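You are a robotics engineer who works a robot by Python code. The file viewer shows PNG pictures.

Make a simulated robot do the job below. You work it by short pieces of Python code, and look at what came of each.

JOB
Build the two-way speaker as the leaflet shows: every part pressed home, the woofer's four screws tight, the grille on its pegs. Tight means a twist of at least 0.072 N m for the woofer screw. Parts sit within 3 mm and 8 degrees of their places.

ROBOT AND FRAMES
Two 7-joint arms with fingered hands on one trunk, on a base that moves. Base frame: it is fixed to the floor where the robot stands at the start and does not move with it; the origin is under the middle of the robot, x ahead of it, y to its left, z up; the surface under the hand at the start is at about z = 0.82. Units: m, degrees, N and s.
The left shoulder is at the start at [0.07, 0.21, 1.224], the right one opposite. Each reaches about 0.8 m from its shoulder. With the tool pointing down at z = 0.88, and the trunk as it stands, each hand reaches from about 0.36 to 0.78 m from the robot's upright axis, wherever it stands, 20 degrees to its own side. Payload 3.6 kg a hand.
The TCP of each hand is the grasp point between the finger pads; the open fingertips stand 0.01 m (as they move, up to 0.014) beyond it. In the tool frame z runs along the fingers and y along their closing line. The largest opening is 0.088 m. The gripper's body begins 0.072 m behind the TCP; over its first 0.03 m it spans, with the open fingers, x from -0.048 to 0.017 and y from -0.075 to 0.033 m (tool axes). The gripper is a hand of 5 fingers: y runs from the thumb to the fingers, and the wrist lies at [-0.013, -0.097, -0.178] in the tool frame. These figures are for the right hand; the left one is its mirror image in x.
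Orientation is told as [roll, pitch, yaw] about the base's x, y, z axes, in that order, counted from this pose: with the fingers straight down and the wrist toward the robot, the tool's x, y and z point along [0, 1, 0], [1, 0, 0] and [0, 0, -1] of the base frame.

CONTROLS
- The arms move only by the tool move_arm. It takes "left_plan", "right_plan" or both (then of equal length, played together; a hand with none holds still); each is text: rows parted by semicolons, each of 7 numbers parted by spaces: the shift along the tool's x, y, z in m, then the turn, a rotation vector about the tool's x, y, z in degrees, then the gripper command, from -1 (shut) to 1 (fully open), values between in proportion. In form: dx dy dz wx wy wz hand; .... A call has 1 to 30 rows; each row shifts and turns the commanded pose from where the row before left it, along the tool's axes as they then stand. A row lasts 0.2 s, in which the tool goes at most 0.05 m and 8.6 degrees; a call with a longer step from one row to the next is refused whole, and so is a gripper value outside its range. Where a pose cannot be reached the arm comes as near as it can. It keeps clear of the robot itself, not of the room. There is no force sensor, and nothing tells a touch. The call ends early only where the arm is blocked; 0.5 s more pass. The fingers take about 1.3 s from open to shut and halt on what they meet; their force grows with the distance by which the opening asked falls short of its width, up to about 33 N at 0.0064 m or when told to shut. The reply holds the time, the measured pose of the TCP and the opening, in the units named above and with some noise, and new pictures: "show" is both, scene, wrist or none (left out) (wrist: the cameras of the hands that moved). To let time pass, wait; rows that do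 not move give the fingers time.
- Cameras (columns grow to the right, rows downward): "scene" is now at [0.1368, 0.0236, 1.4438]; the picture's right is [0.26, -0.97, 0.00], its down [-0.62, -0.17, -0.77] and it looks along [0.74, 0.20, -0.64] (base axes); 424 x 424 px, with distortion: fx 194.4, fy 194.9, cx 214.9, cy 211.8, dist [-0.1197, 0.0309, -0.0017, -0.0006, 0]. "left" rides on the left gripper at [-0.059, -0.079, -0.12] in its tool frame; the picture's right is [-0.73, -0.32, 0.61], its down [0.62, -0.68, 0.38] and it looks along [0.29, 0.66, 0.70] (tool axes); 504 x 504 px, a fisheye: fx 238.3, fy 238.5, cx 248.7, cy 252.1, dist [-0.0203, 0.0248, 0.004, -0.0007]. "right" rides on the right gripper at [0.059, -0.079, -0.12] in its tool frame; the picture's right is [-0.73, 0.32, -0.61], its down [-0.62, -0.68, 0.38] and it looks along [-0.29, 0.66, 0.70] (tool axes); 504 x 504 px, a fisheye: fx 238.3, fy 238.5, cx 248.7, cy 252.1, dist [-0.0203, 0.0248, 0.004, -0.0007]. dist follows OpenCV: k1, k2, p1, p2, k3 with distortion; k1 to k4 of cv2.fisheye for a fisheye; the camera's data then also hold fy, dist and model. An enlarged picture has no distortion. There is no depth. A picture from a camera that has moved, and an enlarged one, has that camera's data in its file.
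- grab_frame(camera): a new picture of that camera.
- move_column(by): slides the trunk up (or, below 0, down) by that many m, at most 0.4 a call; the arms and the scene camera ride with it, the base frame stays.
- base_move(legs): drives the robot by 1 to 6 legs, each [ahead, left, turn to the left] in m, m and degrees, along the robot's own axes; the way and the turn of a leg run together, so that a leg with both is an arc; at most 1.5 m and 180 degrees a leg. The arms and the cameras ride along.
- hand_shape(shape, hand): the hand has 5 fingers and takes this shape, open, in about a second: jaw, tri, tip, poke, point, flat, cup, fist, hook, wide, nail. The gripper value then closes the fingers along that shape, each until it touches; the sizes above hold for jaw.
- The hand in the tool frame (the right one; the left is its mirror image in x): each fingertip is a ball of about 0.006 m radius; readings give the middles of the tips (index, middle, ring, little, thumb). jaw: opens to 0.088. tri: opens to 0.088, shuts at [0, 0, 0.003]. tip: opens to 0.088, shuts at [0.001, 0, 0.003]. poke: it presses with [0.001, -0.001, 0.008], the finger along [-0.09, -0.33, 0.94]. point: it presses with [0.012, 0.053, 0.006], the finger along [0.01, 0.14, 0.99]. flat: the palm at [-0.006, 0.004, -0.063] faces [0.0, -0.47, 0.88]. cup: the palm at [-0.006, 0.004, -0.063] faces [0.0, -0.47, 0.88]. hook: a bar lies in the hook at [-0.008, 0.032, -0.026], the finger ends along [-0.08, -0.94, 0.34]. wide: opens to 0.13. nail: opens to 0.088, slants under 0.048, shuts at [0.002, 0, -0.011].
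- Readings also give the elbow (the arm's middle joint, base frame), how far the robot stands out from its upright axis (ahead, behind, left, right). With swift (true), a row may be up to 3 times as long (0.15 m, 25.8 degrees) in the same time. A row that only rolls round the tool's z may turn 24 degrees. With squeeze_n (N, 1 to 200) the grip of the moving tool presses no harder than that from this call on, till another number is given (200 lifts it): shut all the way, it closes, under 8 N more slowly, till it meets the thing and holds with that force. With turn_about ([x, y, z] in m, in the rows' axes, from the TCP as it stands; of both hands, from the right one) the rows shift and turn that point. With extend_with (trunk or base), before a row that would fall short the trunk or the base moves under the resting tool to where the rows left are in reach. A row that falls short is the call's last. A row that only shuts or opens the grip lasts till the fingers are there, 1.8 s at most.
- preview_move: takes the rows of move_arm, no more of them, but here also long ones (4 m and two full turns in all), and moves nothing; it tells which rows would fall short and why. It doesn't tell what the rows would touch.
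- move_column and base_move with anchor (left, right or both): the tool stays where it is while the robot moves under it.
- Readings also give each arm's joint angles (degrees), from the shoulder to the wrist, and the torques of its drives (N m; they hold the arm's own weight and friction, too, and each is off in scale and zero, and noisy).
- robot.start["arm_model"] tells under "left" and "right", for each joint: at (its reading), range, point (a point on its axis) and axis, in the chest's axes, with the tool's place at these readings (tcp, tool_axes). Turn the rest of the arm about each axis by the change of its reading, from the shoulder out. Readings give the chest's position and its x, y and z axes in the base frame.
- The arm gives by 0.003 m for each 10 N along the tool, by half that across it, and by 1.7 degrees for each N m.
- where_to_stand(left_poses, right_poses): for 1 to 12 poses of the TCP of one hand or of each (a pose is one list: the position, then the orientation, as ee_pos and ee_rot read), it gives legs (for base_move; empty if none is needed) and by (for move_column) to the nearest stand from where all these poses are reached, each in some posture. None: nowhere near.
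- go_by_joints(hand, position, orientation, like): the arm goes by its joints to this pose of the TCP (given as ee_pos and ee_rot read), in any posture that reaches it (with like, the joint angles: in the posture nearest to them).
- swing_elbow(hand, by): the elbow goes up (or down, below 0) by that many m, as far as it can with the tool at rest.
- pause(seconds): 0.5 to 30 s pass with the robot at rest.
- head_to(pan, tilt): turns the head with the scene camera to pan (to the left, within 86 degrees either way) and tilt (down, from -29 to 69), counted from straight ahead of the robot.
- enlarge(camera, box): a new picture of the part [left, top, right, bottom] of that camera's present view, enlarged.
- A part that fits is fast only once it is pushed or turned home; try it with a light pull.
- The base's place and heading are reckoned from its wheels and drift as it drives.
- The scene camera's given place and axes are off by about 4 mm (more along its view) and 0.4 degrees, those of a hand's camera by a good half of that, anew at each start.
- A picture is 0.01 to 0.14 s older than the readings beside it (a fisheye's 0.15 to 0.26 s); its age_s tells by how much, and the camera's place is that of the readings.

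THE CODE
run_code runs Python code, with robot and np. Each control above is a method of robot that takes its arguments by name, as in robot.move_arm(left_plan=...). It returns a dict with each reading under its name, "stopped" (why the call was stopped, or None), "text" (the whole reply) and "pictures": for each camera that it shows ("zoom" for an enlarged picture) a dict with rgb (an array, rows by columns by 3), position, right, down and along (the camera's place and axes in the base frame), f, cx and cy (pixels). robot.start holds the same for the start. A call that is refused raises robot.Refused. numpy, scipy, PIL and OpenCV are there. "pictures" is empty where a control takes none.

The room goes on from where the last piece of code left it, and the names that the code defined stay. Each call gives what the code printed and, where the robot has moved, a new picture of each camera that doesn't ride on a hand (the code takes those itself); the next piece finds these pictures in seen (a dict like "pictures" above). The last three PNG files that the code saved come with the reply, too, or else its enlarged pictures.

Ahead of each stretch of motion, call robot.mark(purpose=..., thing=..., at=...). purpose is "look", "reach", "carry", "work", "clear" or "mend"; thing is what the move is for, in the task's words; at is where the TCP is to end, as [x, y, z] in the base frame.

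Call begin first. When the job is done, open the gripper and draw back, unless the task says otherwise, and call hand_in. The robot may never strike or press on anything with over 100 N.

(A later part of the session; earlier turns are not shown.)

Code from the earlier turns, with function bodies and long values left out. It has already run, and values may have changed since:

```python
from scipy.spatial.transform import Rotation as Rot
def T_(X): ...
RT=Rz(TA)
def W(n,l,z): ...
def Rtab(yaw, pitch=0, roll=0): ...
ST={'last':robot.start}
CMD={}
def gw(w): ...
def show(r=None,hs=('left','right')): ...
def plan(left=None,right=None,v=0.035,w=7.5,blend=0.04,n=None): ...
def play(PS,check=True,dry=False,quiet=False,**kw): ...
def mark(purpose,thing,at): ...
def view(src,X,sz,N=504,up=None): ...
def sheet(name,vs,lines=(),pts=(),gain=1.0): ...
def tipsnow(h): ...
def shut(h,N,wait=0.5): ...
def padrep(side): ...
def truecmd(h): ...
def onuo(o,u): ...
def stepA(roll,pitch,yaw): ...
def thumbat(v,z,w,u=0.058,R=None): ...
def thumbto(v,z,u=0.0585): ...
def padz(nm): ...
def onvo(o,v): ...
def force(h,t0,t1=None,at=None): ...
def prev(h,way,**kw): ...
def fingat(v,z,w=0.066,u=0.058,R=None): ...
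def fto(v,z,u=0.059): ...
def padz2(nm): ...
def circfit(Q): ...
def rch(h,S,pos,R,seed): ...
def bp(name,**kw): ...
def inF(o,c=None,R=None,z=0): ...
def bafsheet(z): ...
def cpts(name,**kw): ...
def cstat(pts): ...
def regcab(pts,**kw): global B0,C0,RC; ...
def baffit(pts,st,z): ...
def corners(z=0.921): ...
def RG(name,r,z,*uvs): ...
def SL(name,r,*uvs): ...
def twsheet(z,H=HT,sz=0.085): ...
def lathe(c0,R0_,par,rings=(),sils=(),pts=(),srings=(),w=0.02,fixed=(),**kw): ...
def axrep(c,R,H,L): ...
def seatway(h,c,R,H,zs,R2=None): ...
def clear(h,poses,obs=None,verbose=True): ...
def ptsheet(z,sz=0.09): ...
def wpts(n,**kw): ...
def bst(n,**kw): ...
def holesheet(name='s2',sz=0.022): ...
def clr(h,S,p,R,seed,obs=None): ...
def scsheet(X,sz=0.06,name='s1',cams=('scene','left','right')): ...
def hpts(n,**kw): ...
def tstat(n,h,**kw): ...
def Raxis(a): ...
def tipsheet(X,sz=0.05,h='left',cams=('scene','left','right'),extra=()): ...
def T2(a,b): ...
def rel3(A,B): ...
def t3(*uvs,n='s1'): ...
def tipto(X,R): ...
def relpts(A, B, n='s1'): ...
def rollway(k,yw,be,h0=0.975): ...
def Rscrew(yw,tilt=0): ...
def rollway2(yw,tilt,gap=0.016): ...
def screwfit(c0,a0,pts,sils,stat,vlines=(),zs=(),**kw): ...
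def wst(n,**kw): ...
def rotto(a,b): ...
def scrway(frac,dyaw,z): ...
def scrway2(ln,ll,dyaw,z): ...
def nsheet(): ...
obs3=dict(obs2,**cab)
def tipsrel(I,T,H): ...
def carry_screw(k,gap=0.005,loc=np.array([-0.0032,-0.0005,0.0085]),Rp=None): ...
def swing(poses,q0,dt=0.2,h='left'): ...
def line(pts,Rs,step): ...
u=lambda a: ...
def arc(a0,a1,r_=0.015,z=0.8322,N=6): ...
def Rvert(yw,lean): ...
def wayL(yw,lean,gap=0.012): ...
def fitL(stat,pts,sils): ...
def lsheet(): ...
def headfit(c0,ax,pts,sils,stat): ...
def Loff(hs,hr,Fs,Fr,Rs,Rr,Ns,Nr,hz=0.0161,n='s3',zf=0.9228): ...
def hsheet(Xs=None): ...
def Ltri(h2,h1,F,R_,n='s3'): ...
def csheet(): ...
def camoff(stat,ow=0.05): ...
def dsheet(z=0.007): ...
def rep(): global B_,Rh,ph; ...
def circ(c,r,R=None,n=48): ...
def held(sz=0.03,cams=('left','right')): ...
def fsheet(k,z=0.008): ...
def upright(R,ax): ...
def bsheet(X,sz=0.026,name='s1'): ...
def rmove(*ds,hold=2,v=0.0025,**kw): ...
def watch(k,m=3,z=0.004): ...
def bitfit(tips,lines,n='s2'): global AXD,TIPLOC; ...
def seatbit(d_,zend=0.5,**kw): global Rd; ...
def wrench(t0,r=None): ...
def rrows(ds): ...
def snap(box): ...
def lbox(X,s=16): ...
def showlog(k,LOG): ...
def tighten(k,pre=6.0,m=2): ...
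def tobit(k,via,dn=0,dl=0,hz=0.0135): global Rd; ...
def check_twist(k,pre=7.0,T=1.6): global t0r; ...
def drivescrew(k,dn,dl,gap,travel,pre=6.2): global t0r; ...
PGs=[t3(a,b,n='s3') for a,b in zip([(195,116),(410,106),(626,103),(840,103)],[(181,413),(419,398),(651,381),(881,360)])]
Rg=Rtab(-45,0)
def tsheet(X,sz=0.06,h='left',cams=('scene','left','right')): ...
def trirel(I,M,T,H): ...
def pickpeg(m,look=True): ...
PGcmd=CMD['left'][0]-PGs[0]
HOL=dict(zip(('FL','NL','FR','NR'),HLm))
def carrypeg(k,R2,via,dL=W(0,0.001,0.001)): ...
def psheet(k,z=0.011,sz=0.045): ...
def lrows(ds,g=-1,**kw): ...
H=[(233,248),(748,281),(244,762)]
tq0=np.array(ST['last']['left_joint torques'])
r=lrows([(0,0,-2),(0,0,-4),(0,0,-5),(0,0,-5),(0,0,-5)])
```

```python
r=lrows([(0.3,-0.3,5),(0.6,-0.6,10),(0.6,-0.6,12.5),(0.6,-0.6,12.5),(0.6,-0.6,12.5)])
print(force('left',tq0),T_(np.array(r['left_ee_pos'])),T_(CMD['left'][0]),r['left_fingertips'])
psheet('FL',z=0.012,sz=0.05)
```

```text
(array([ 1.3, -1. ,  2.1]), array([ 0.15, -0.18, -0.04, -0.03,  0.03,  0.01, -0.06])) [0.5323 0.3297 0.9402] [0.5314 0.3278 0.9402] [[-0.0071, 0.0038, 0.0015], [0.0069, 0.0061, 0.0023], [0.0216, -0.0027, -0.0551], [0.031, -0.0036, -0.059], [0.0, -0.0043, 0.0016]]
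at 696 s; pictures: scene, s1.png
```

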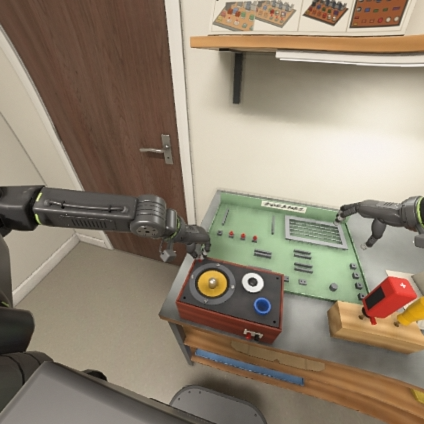

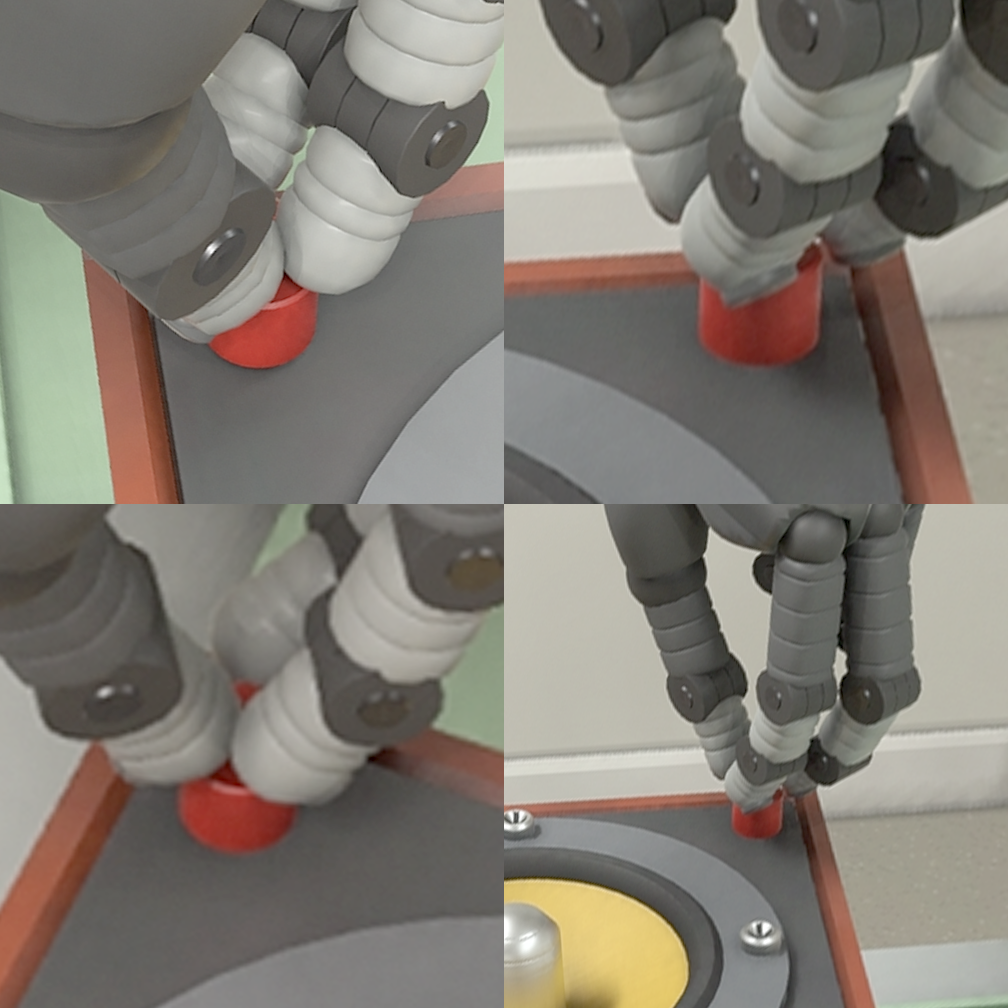

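```python
print(PGcmd, T_(np.array(PGs[1])))
def topeg(i,via=(),up=0.02):
    p,R=CMD['left']; Pe=np.array(PGs[i])+PGcmd
    way=[(p+[0,0,0.004],R,gw(0.016)),(p+[0,0,up],R,gw(0.024))]+list(via)+[(Pe+[0,0,0.04],Rg,None),(Pe,Rg,gw(0.022))]
    PS=plan(left=way,v=0.03,w=7.5,blend=0.015); PS['left']+=[PS['left'][-1]]*2; print(len(PS['left']),clear('left',PS['left'],obs3)[0])
    return PS,Pe
PS,Pe=topeg(1,via=[(W(0.62,0.305,0.955),Rg,None)])
for q_ in PS['left']: print(T_(q_[0]),round(float(q_[2]),2))
```

```text
[-0.0014  0.0011 -0.0013] [0.7369 0.2735 0.8433]
15 {'yellow': (np.float64(0.45), 'cam'), 'leaflet': (np.float64(0.541), 'palm'), 'block': (np.float64(0.348), 'cam'), 'cab': (np.float64(0.067), 'cam'), 'plug': (np.float64(0.079), 'palm')}
[0.5314 0.3278 0.9413] -0.89
[0.5314 0.3278 0.9501] -0.57
[0.5521 0.3225 0.959 ] -0.45
[0.5787 0.3156 0.9574] -0.45
[0.6052 0.3088 0.9559] -0.45
[0.6305 0.3023 0.9483] -0.45
[0.6533 0.2963 0.934 ] -0.45
[0.676  0.2904 0.9197] -0.45
[0.6986 0.2845 0.9054] -0.45
[0.7213 0.2786 0.8911] -0.45
[0.7357 0.2749 0.8695] -0.47
[0.7358 0.2749 0.8489] -0.49
[0.7358 0.2749 0.842 ] -0.5
[0.7358 0.2749 0.842 ] -0.5
[0.7358 0.2749 0.842 ] -0.5
at 696 s; pictures: none, as the robot has not moved
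```

```python
mark('reach','red peg',Pe)
r=play(PS,squeeze_n=200); r=robot.pause(seconds=0.5); ST['last']=r
print(r['left_fingertips'])
sheet('s2',[view('right',HOL['FL']+[0,0,0.008],0.04),view('scene',HOL['FL']+[0,0,0.008],0.04)],gain=1.5)
tsheet(np.array(PGs[1]),0.06)
```

```text
left T [0.7357 0.2759 0.842 ] err mm [-0.1  1.   0. ] deg [ 0.1  0.1 -0.1] w 0.0212 q [  84   27 -107   66   99  -33  -10] elb [0.44 0.51 1.12]
[[-0.0071, 0.0169, 0.0035], [0.0068, 0.0166, 0.0037], [0.0213, -0.0059, -0.047], [0.0301, -0.0065, -0.0523], [-0.0001, -0.0181, 0.0033]]
at 700 s; pictures: scene, s2.png, s1.png
```

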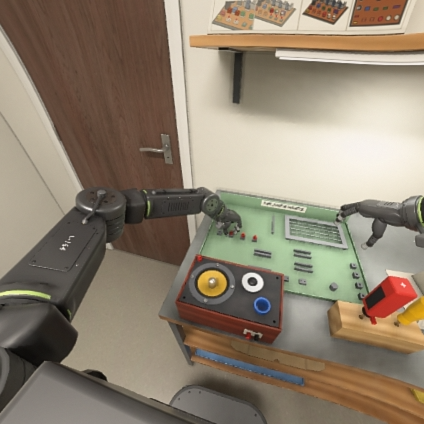

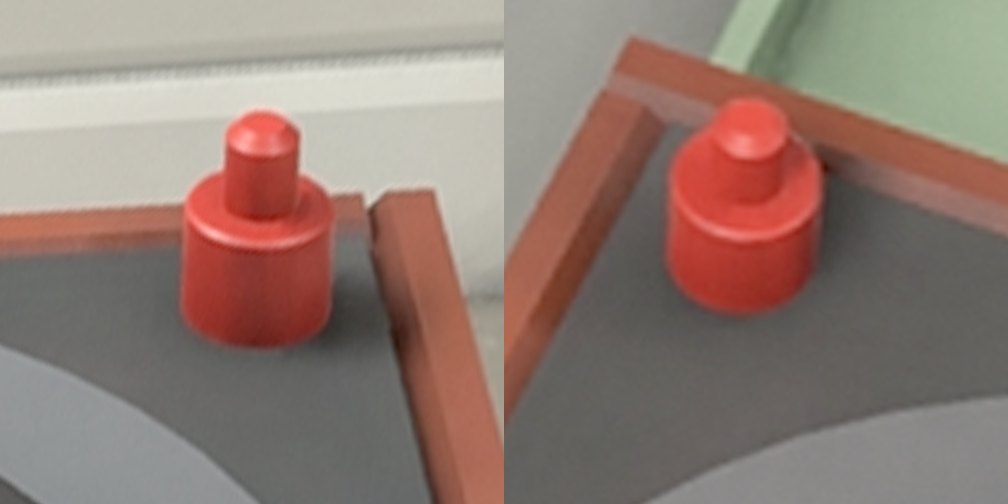

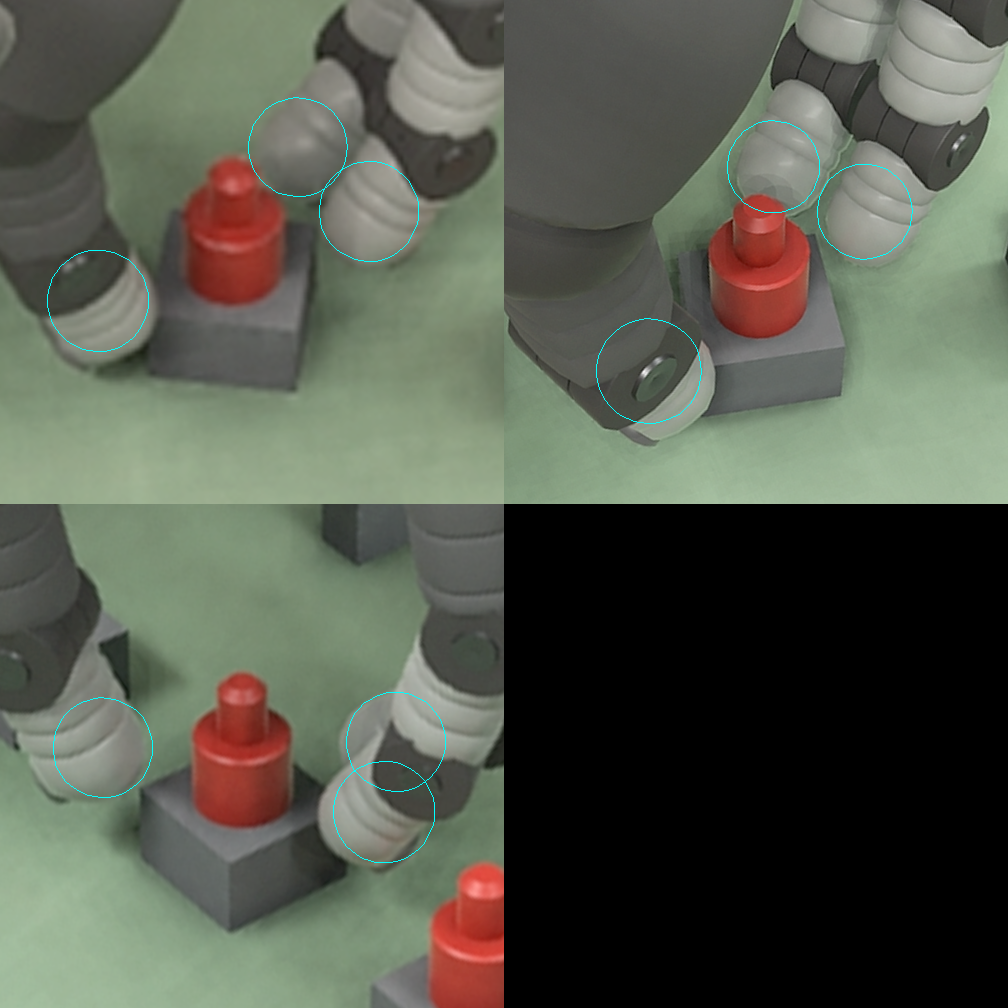

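```python
H=[(234,215),(759,252),(242,737)]
m=trirel([(378,214),(869,214),(370,815)],[(303,152),(779,173),(388,745)],[(108,310),(664,380),(98,750)],H)
print((Rg@np.array([0,-0.0011,0.0028])-m)@RT*1000)
Rn=Rtab(-120)
for yw in (-105,-110,-115,-120,-130):
    Rn=Rtab(yw); print(yw,prev('left',[(W(0.72,0.28,0.87),Rg,None),(W(0.60,0.33,0.955),Rtab((yw-45)/2),None),(HOL['NL']+[0,0,0.035],Rn,None),(HOL['NL']+[0,0,0.005],Rn,None)]))
```

```text
rel (n,l,z) mm [  7.57 -15.71  -5.19] res 0.5 ref [0.7349 0.2733 0.8452]
rel (n,l,z) mm [17.56 -5.69 -6.05] res 0.1 ref [0.7349 0.2733 0.8452]
rel (n,l,z) mm [-12.25  13.1   -5.08] res 0.3 ref [0.7349 0.2733 0.8452]
mid rel shoulder: bench [ 0.16  1.2  -5.35] tool [ 0.96 -0.74  5.35]
[-0.9355 -0.4238  2.549 ]
-105 every row is in reach
-110 every row is in reach
-115 every row is in reach
-120 every row is in reach
-130 every row is in reach
at 700 s; pictures: scene
```

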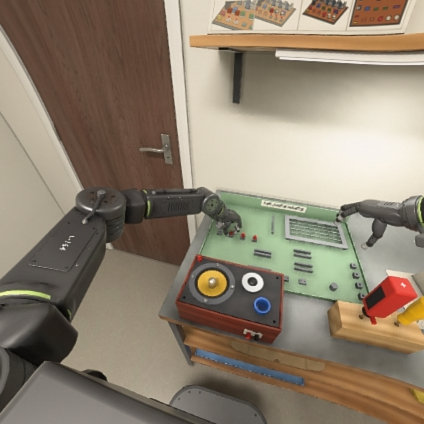

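```python
p,R=CMD['left']; e=W(-0.0009,-0.0004,0.0023)
r=play({'left':[(p+e,R,gw(0.022)),(p+e,R,gw(0.019))]},quiet=True)
shut('left',8)
PGcmd=PGcmd+e
obs3['pegFL']=((0.527,0.32,0.92),(0.54,0.332,0.937))
for yw in (-100,-110,-120):
    Rn=Rtab(yw); PS=plan(left=[(W(0.73,0.275,0.87),Rg,None),(W(0.57,0.305,0.965),Rtab(-45+(yw+45)*0.5),None),(HOL['NL']+[0,0,0.04],Rn,None),(HOL['NL']+[0,0,0.005],Rn,None)],v=0.018,w=5,blend=0.012)
    print(yw,len(PS['left']),clear('left',PS['left'],obs3))
print(robot.start['arm_model']['left'] if 0 else [j['range'] for j in robot.start['arm_model']['left']['joints']] if 'joints' in robot.start['arm_model']['left'] else robot.start['arm_model']['left'].keys())
psheet_=scsheet(np.array(PGs[1]),0.05)
```

```text
width 0.0051 [[-0.0082, 0.0072, 0.0047], [0.0081, 0.0119, 0.0036], [0.0003, -0.0089, 0.0025]]
-100 24 ({'yellow': (np.float64(0.449), 'cam'), 'leaflet': (np.float64(0.541), 'palm'), 'block': (np.float64(0.349), 'cam'), 'cab': (np.float64(0.051), 'palm'), 'plug': (np.float64(0.055), 'palm'), 'pegFL': (np.float64(0.073), 'cam')}, array([ 71.,  69., -83., 132., 104., -59., -46.]), array([0.29, 0.66, 1.12]))
-110 24 ({'yellow': (np.float64(0.449), 'cam'), 'leaflet': (np.float64(0.541), 'palm'), 'block': (np.float64(0.349), 'cam'), 'cab': (np.float64(0.051), 'palm'), 'plug': (np.float64(0.053), 'palm'), 'pegFL': (np.float64(0.073), 'cam')}, array([ 76.,  66., -87., 128., 110., -62., -57.]), array([0.3 , 0.66, 1.13]))
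-120 24 ({'yellow': (np.float64(0.449), 'cam'), 'leaflet': (np.float64(0.541), 'palm'), 'block': (np.float64(0.349), 'cam'), 'cab': (np.float64(0.051), 'palm'), 'plug': (np.float64(0.051), 'palm'), 'pegFL': (np.float64(0.073), 'cam')}, array([ 81.,  63., -92., 125., 114., -66., -67.]), array([0.32, 0.65, 1.14]))
dict_keys(['at', 'range', 'point', 'axis', 'slides', 'tcp', 'tool_axes', 'A', 'P', 'q0', 'rg', 'Rt'])
at 702 s; pictures: scene, s1.png
```

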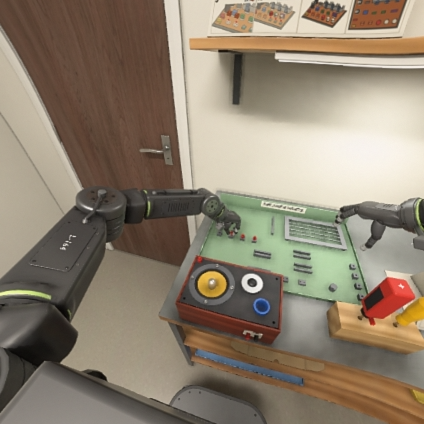

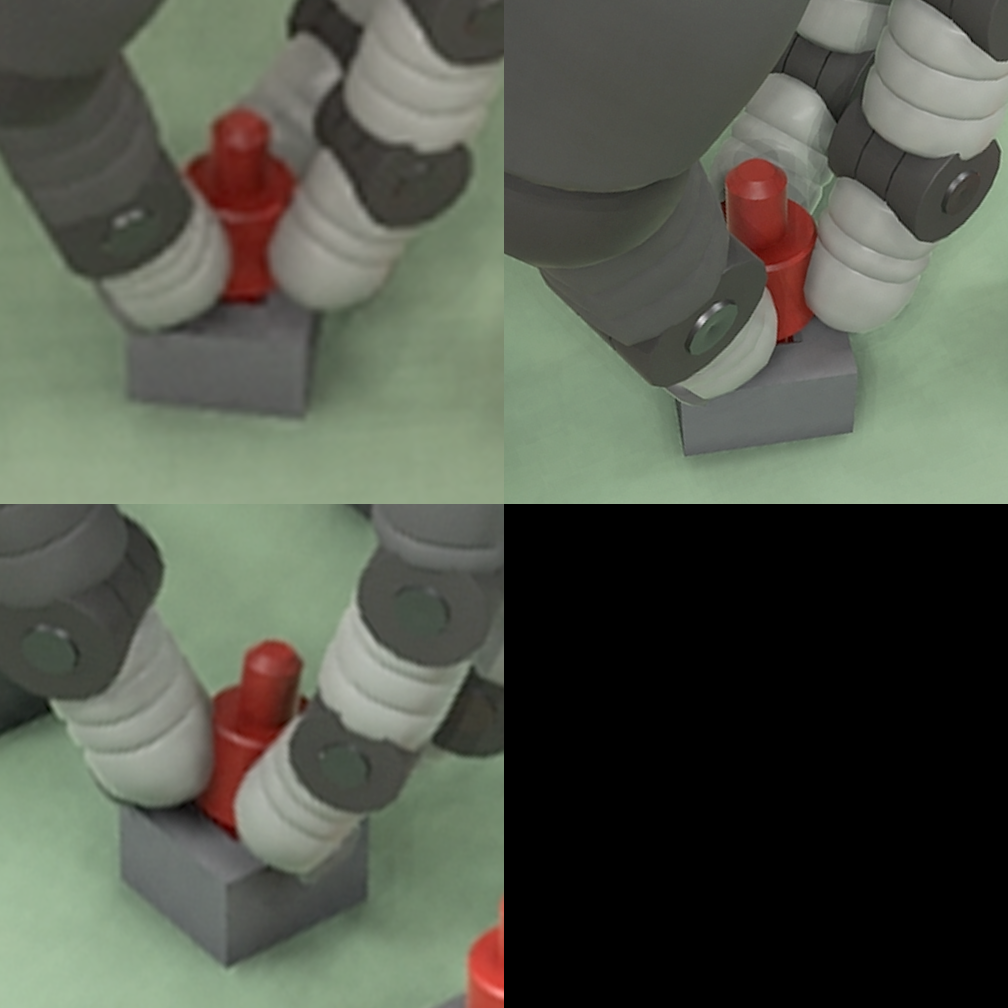

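```python
d=relpts([(241,122),(755,172),(273,654)],[(241,178),(766,226),(260,716)])
ax=d/np.linalg.norm(d); print('axis bench',ax@RT,'tool',ax@Rg,np.degrees(np.arccos(ax[2])))
di=relpts([(328,258),(862,277),(290,815)],[(241,178),(766,226),(260,716)]); print(di@Rg*1000)
dt=relpts([(172,268),(718,335),(152,748)],[(241,178),(766,226),(260,716)]); print(dt@Rg*1000)
print(robot.start['arm_model']['left']['range'])
```

```text
rel (n,l,z) mm [1.93 0.59 6.08] res 0.3 ref [0.7367 0.2724 0.8472]
axis bench [0.3018 0.0919 0.9489] tool [ 0.2784  0.1484 -0.9489] 18.389818803098546
rel (n,l,z) mm [-3.46 -9.17 -5.58] res 0.4 ref [0.7367 0.2724 0.8472]
[-8.9254  4.039   5.5775]
rel (n,l,z) mm [-9.2   5.84 -3.88] res 0.4 ref [0.7367 0.2724 0.8472]
[ -2.3751 -10.6308   3.8798]
[[-66.0, 170.0], [-23.0, 147.0], [-147.0, 147.0], [2.0, 144.0], [-164.0, 164.0], [-81.0, 81.0], [-172.0, 172.0]]
at 702 s; pictures: none, as the robot has not moved
```

```python
Rn=Rtab(-110)
PEGL=np.array([0.0,0.001,0.0165])
r=carrypeg('NL',Rn,[(W(0.60,0.30,0.962),Rtab(-45-65*0.45),None),(W(0.48,0.318,0.962),Rtab(-45-65*0.85),None)],dL=W(0,0,-0.001))
```

```text
25 {'yellow': (np.float64(0.449), 'cam'), 'leaflet': (np.float64(0.541), 'palm'), 'block': (np.float64(0.349), 'cam'), 'cab': (np.float64(0.068), 'palm'), 'plug': (np.float64(0.066), 'palm'), 'pegFL': (np.float64(0.075), 'palm')}
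left T [0.4171 0.3297 0.943 ] err mm [-0.7  1.9  3. ] deg [ 0.1 -0.1  0.1] w 0.0055 q [ 89  67 -98 130 114 -60 -57] elb [0.3  0.66 1.16]
[[-0.0071, 0.0053, 0.0025], [0.0083, 0.0103, 0.0036], [0.0209, -0.0029, -0.0552], [0.0309, -0.0043, -0.06], [0.0012, -0.0072, 0.0023]]
at 708 s; pictures: scene, s1.png
```

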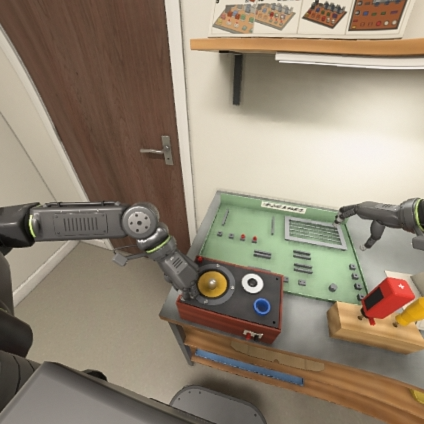

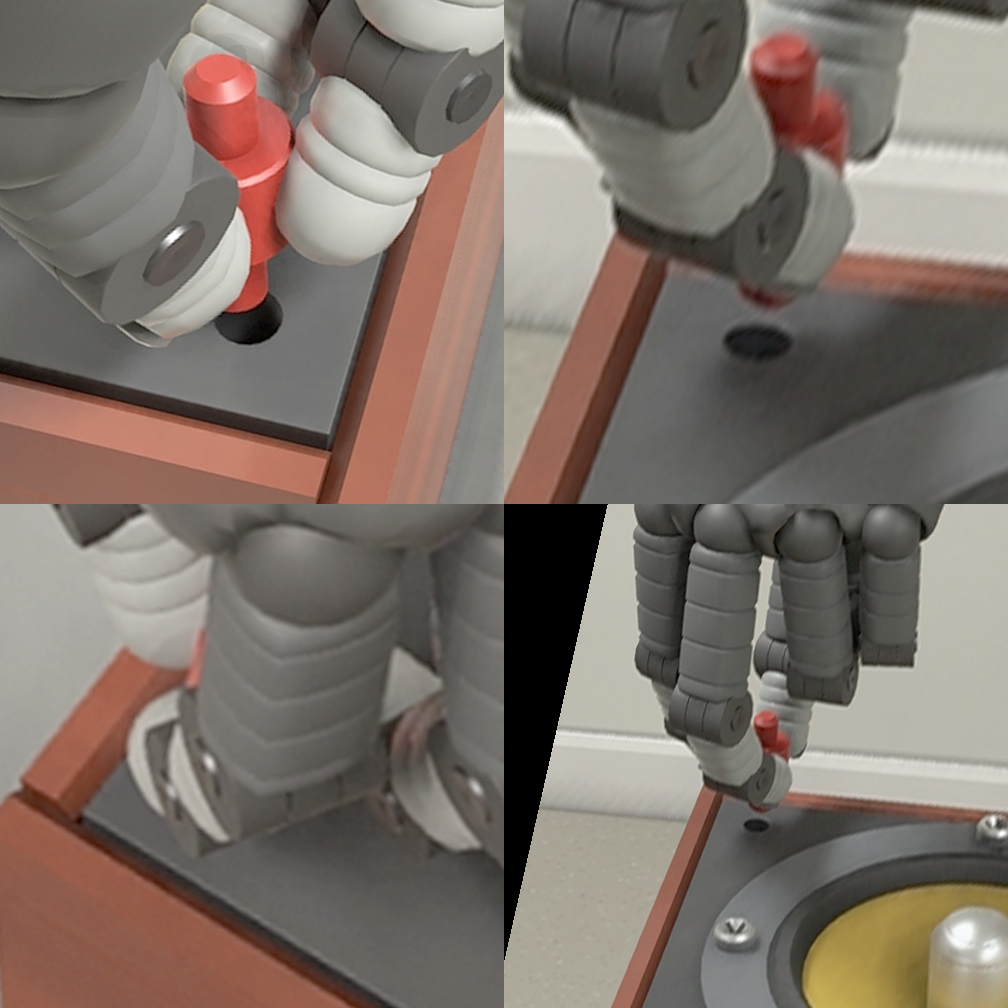

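```python
r=robot.pause(seconds=0.5); ST['last']=r; show(r,('left',)); tq0=np.array(r['left_joint torques']); psheet('NL')
```

```text
left T [0.4171 0.3295 0.9426] err mm [-0.8  1.7  2.6] deg [-0.  -0.1  0.1] w 0.0055 q [ 89  67 -98 130 114 -60 -57] elb [0.3  0.66 1.16]
at 708 s; pictures: scene, s1.png
```

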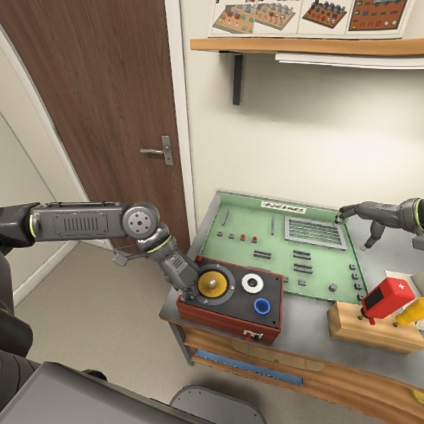

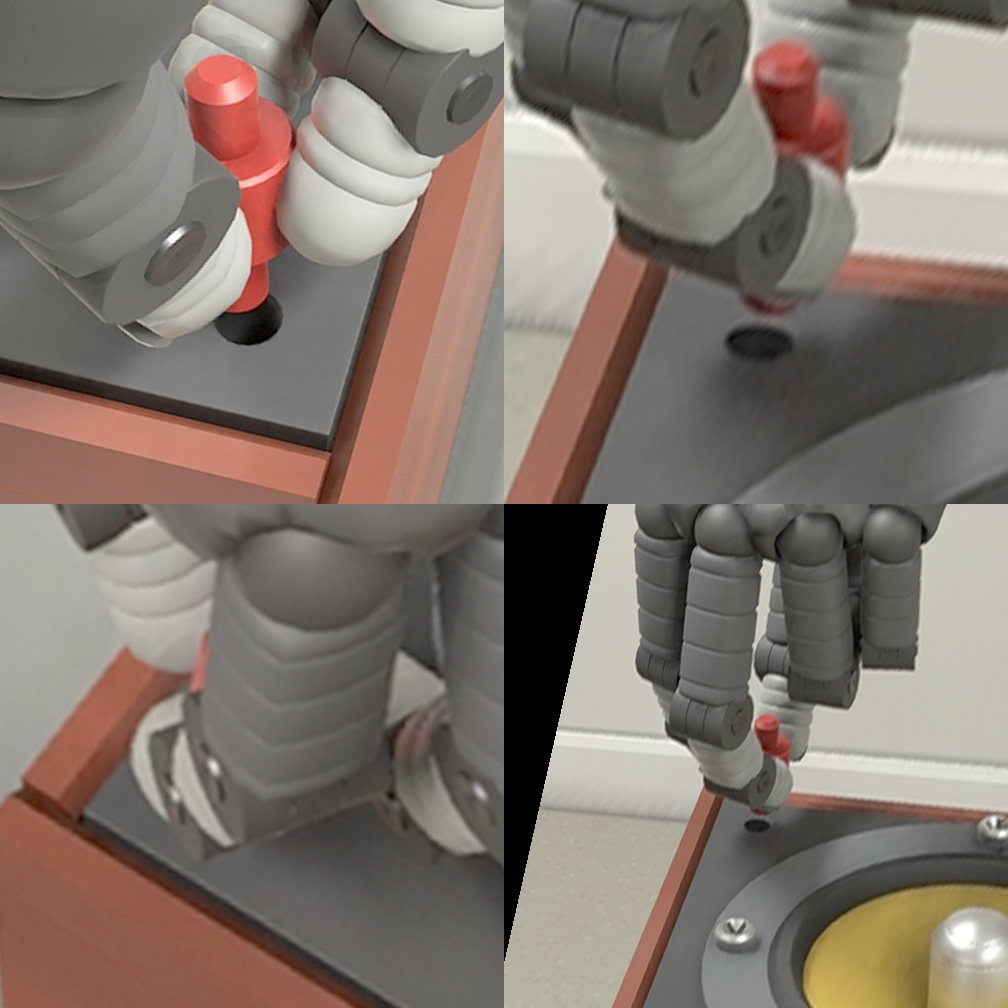

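```python
d=relpts([(242,291),(769,305)],[(249,318),(759,343)])
a=relpts([(219,70),(786,52)],[(242,291),(769,305)]); print(np.linalg.norm(a), np.degrees((a@RT)[:2]/a[2]))
```

```text
rel (n,l,z) mm [0.79 0.02 4.1 ] res 0.1 ref [0.4173 0.327  0.9191]
rel (n,l,z) mm [ 2.15 -2.07 27.31] res 0.2 ref [0.4181 0.3271 0.9232]
0.027470459989884954 [ 4.5179 -4.3398]
at 708 s; pictures: none, as the robot has not moved
```

```python
def pegin(k,d,a,frac=0.7,depth=0.0062):
    p,R=CMD['left']; ax=a/np.linalg.norm(a); rv=np.cross(ax,[0,0,1.0])*frac
    tip=p+R@PEGL; ax2=Rot.from_rotvec(rv).apply(ax); out=[]
    h0=d[2]
    for fr,hz in ((0.5,h0*0.7),(1,max(h0*0.35,0.001)),(1,-0.001),(1,-0.004),(1,-depth),(1,-depth),(1,-depth)):
        Q=Rot.from_rotvec(rv*fr).as_matrix(); t2=tip-d*[min(1,fr*1.4),min(1,fr*1.4),1]+[0,0,hz]
        if hz<-0.002: t2=t2+np.array([ax2[0],ax2[1],0])*(hz+0.002)*0.5
        out.append((t2+Q@(p-tip),Q@R,-1))
    r=play({'left':out}); print(force('left',tq0),r['left_fingertips']); return r
r=pegin('NL',d,a); psheet('NL')
```

```text
left T [0.4152 0.3288 0.933 ] err mm [-0.9  0.1  3.4] deg [0.  0.2 0.2] w 0.0057 q [ 86  70 -98 132 112 -56 -60] elb [0.29 0.67 1.15]
(array([ 0.2, -1.9, -6.8]), array([-0.75, -0.04,  0.38, -0.05,  0.  , -0.02, -0.01])) [[-0.0073, 0.0048, 0.0018], [0.0083, 0.0103, 0.0036], [0.0209, -0.0029, -0.0552], [0.0309, -0.0043, -0.06], [0.0012, -0.0072, 0.0023]]
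at 710 s; pictures: scene, s1.png
```

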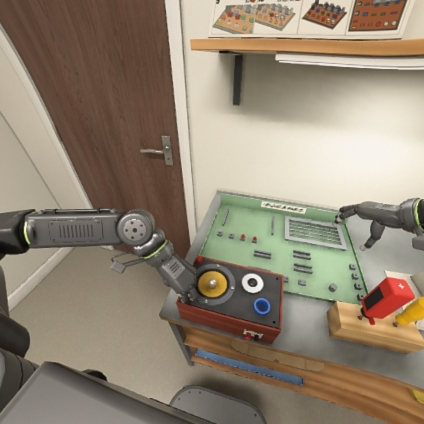

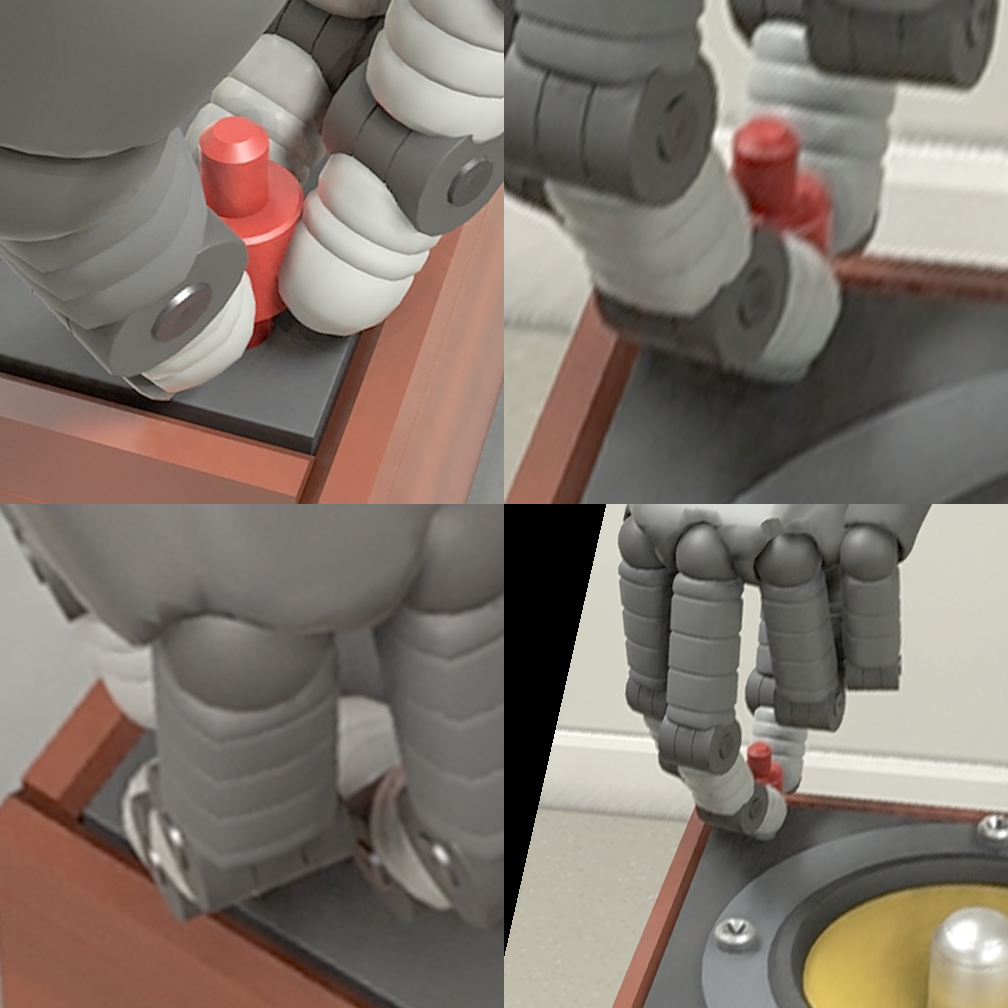

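```python
Xt=t3((234,131),(765,130))
di=relpts([(335,278),(660,290)],[(234,131),(765,130)])
print(T_(tipsnow('left')[0]),T_(tipsnow('left')[1]),T_(tipsnow('left')[4]))
```

```text
[0.4187 0.3254 0.9424] [0.8 0.8]
rel (n,l,z) mm [ -9.28  -1.1  -16.79] res 0.1 ref [0.4187 0.3254 0.9424]
[0.4102 0.3265 0.9311] [0.4231 0.316  0.9305] [0.4223 0.3349 0.9308]
at 710 s; pictures: none, as the robot has not moved
```

```python
def regrip(k,R2,dxy,z=0.944):
    p,R=CMD['left']; P2=HOL[k]+dxy-R2@np.array([0.0003,0.003,0]); P2[2]=z
    mark('work','red peg',P2-[0,0,0.006])
    play({'left':[(p+[0,0,0.001],R,gw(0.019))]*2},quiet=True,squeeze_n=200,check=False)
    PS=plan(left=[(P2,R2,gw(0.019))],n=3); q_=PS['left'][-1]; PS['left']+=[(q_[0],q_[1],gw(0.014))]*2
    play(PS); r=robot.pause(seconds=0.5); ST['last']=r; print(r['left_fingertips'])
    tsheet(HOL[k]+[0,0,0.014],0.06)
regrip('NL',Rn,W(0.0,-0.001,0))
```

```text
left T [0.4189 0.329  0.9468] err mm [0.7 0.2 2.8] deg [0.2 0.2 0. ] w 0.0141 q [  91   67 -100  130  115  -60  -57] elb [0.31 0.66 1.16]
[[-0.0067, 0.0115, 0.0031], [0.0083, 0.0124, 0.0031], [0.0209, -0.0064, -0.0456], [0.0297, -0.0073, -0.0523], [0.0003, -0.0134, 0.0027]]
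at 713 s; pictures: scene, s1.png
```

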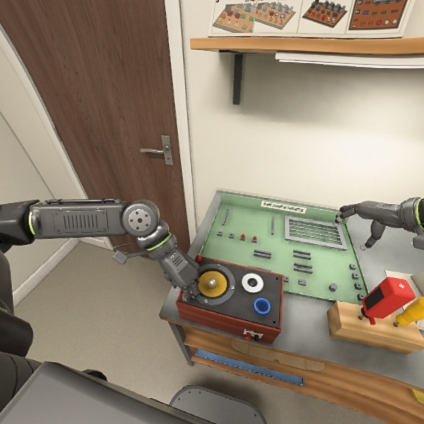

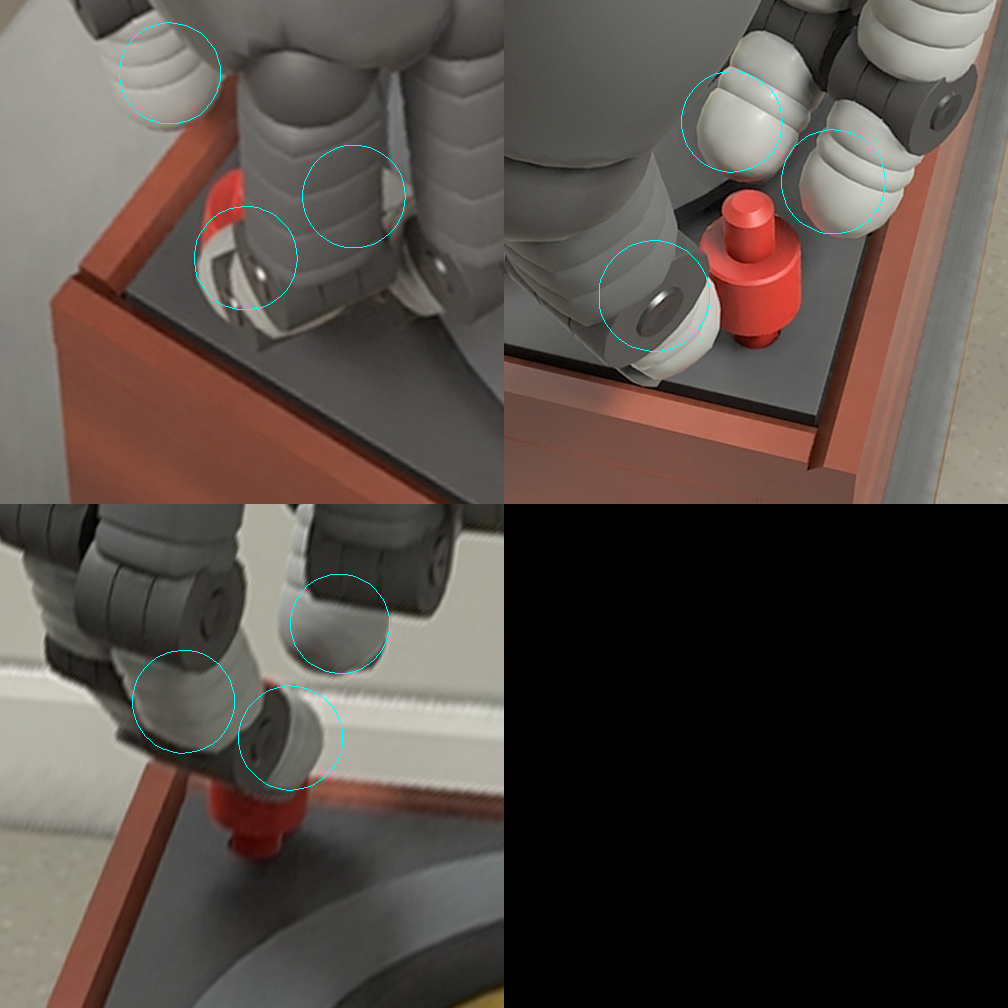

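```python
H=[(751,250),(262,745)]
m=trirel([(850,187),(168,705)],[(747,127),(272,745)],[(668,322),(330,625)],H)
print(relpts(H,[(757,325),(254,846)]))
```

```text
rel (n,l,z) mm [-10.19  -5.97   7.87] res 0.1 ref [0.4179 0.3274 0.9331]
rel (n,l,z) mm [  3.55 -12.26   7.51] res 0.1 ref [0.4179 0.3274 0.9331]
rel (n,l,z) mm [ 5.03 17.15  7.46] res 0.3 ref [0.4179 0.3274 0.9331]
mid rel shoulder: bench [0.86 4.02 7.57] tool [-0.57 -4.07 -7.57]
rel (n,l,z) mm [ 1.01 -0.6  14.67] res 0.1 ref [0.4169 0.328  0.9184]
[ 0.0011 -0.0003  0.0147]
at 713 s; pictures: none, as the robot has not moved
```

```python
def pegpress(k,e,gap):
    global tq0
    r=lrows([(e[0],e[1],e[2],gw(0.014))]*2)
    shut('left',8); tq0=np.array(ST['last']['left_joint torques'])
    D=gap+10.5
    r=lrows([(0,0,-z_) for z_ in list(np.linspace(0,D,7)[1:])+[D]])
    print(force('left',tq0),T_(np.array(r['left_ee_pos'])),T_(CMD['left'][0]),r['left_fingertips'])
    psheet(k,z=0.012,sz=0.05)
pegpress('NL',(-0.95,-0.55,-1.6),4.5)
```

```text
width 0.0021 [[-0.0067, 0.0046, 0.0029], [0.0064, 0.0099, 0.0039], [-0.0004, -0.0038, 0.0012]]
(array([  2.1,  -3. , -19.6]), array([-0.14,  0.85, -0.  ,  0.3 , -0.02,  0.04, -0.01])) [0.4175 0.3284 0.9351] [0.4173 0.3282 0.9274] [[-0.0075, 0.0035, 0.0032], [0.0068, 0.0087, 0.0032], [0.021, -0.005, -0.0547], [0.0309, -0.0051, -0.0585], [-0.0005, -0.0045, 0.0013]]
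at 718 s; pictures: scene, s1.png
```

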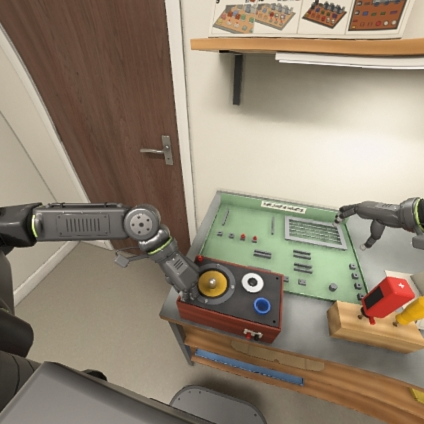

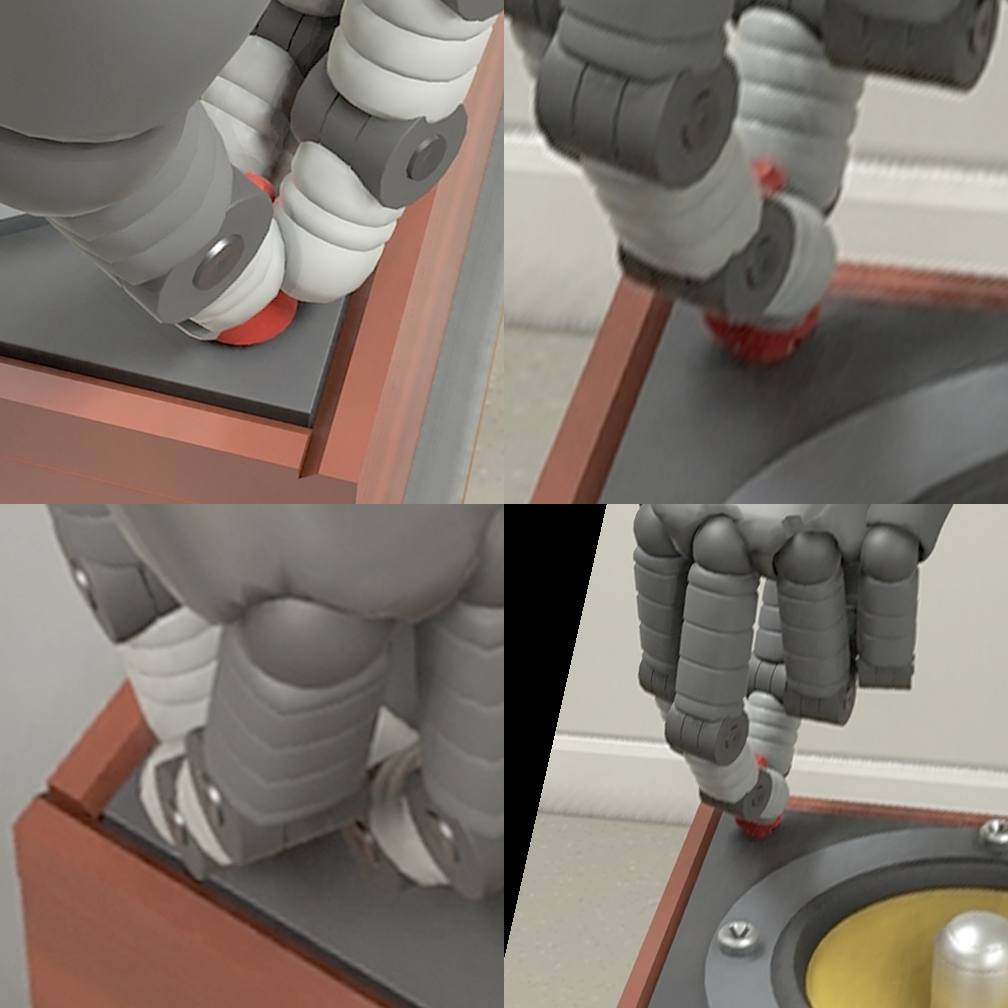

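```python
X_=HOL['NL']+[0,0,0.009]; sheet('s1',[view('left',X_,0.03),view('right',X_,0.03)],gain=1.8)
```

```text
at 718 s; pictures: s1.png
```

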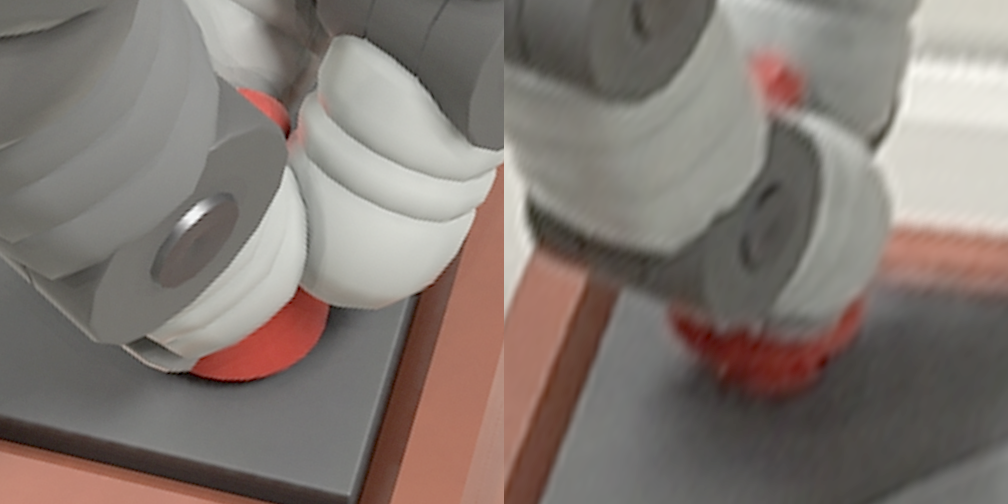

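```python
r=lrows([(0.6,0.7,0),(1.1,1.3,0),(1.1,1.3,0),(1.1,1.3,0)])
print(force('left',tq0),T_(np.array(r['left_ee_pos'])),T_(CMD['left'][0]),r['left_fingertips'])
X_=HOL['NL']+[0,0,0.009]; sheet('s1',[view('left',X_,0.03),view('right',X_,0.03)],gain=1.8)
```

```text
(array([  3.6,  -1.9, -18.8]), array([-0.11, -0.12,  0.09,  0.02,  0.01, -0.02, -0.05])) [0.4177 0.3286 0.9351] [0.4184 0.3295 0.9274] [[-0.0075, 0.0035, 0.0032], [0.0064, 0.0102, 0.0032], [0.021, -0.005, -0.0547], [0.0309, -0.0051, -0.0585], [-0.0005, -0.0045, 0.0013]]
at 719 s; pictures: scene, s1.png
```

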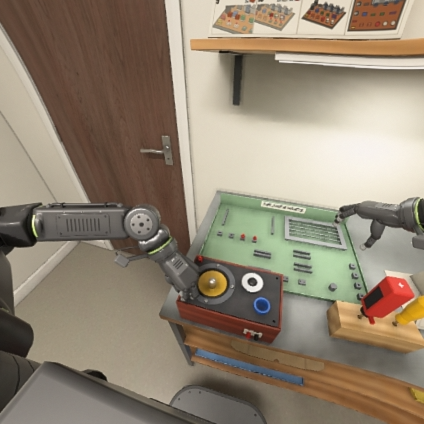

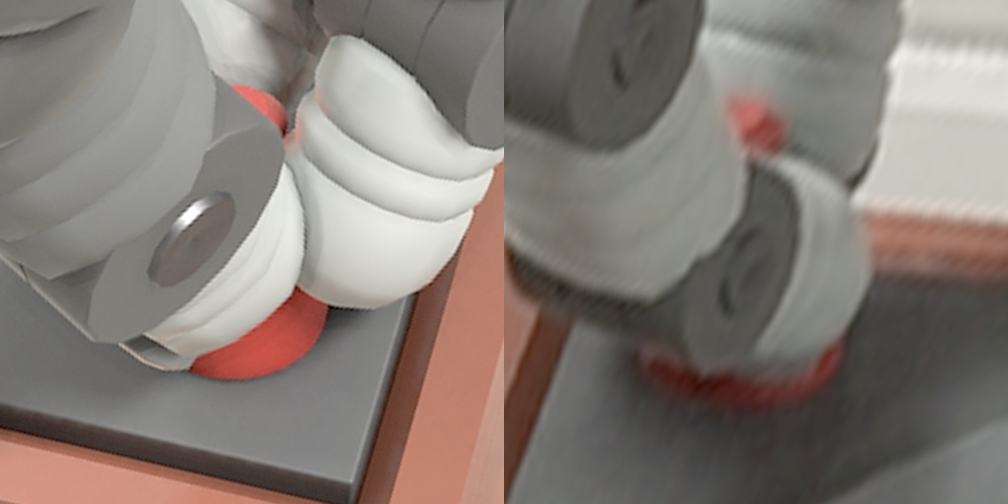

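```python
r=robot.pause(seconds=0.5); ST['last']=r
print(force('left',tq0),T_(np.array(r['left_ee_pos'])),T_(CMD['left'][0]),r['left_fingertips'])
X_=HOL['NL']+[0,0,0.009]; sheet('s1',[view('left',X_,0.03),view('right',X_,0.03)],gain=1.8)
```

```text
(array([  4.1,  -2. , -19.1]), array([ 0.14,  0.08,  0.02,  0.26, -0.04,  0.01,  0.  ])) [0.4178 0.3286 0.935 ] [0.4184 0.3295 0.9274] [[-0.0075, 0.0035, 0.0032], [0.0064, 0.0102, 0.0032], [0.021, -0.005, -0.0547], [0.0309, -0.0051, -0.0585], [-0.0005, -0.0045, 0.0013]]
at 719 s; pictures: scene, s1.png
```

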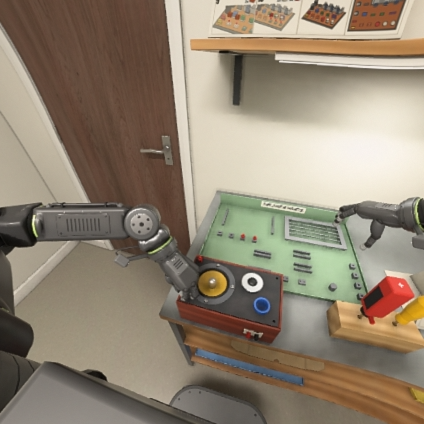

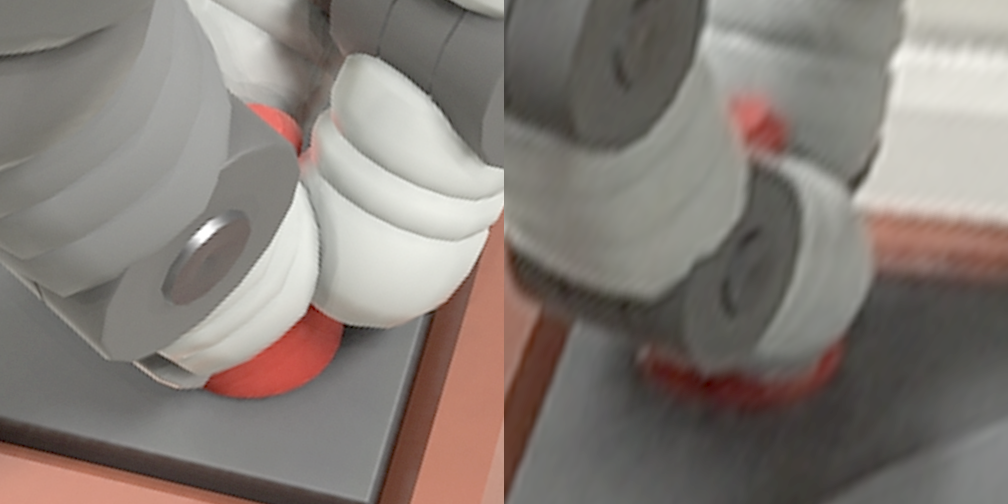

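```python
r=lrows([(-0.4,-0.5,5),(-0.8,-1,9.5),(-0.8,-1,11.5)])
print(force('left',tq0))
obs3['pegNL']=((0.411,0.321,0.92),(0.424,0.333,0.937))
PS,Pe=topeg(2,via=[(W(0.51,0.30,0.967),Rtab(-85),None),(W(0.62,0.265,0.955),Rtab(-58),None)],up=0.024)
mark('reach','red peg',Pe)
r=play(PS,squeeze_n=200); r=robot.pause(seconds=0.5); ST['last']=r
print(r['left_fingertips'])
sheet('s2',[view('right',HOL['NL']+[0,0,0.008],0.04),view('scene',HOL['NL']+[0,0,0.008],0.04)],gain=1.5)
tsheet(np.array(PGs[2]),0.06)
```

```text
(array([-1. , -2.5, -2.6]), array([ 0.46, -0.37, -0.21, -0.13,  0.  , -0.  ,  0.03]))
19 {'yellow': (np.float64(0.406), 'cam'), 'leaflet': (np.float64(0.496), 'palm'), 'block': (np.float64(0.306), 'cam'), 'cab': (np.float64(0.067), 'fore'), 'plug': (np.float64(0.067), 'palm'), 'pegFL': (np.float64(0.061), 'fore'), 'pegNL': (np.float64(0.054), 'palm')}
left T [0.7347 0.2287 0.8452] err mm [-0.3 -0.6  1. ] deg [ 0.3  0.1 -0.1] w 0.0224 q [  83   22 -104   65   92  -35   -2] elb [0.45 0.48 1.12]
[[-0.0066, 0.0176, 0.0031], [0.0072, 0.0178, 0.0036], [0.0205, -0.006, -0.0468], [0.0308, -0.0074, -0.0521], [0.0, -0.0179, 0.0017]]
at 726 s; pictures: scene, s2.png, s1.png
```

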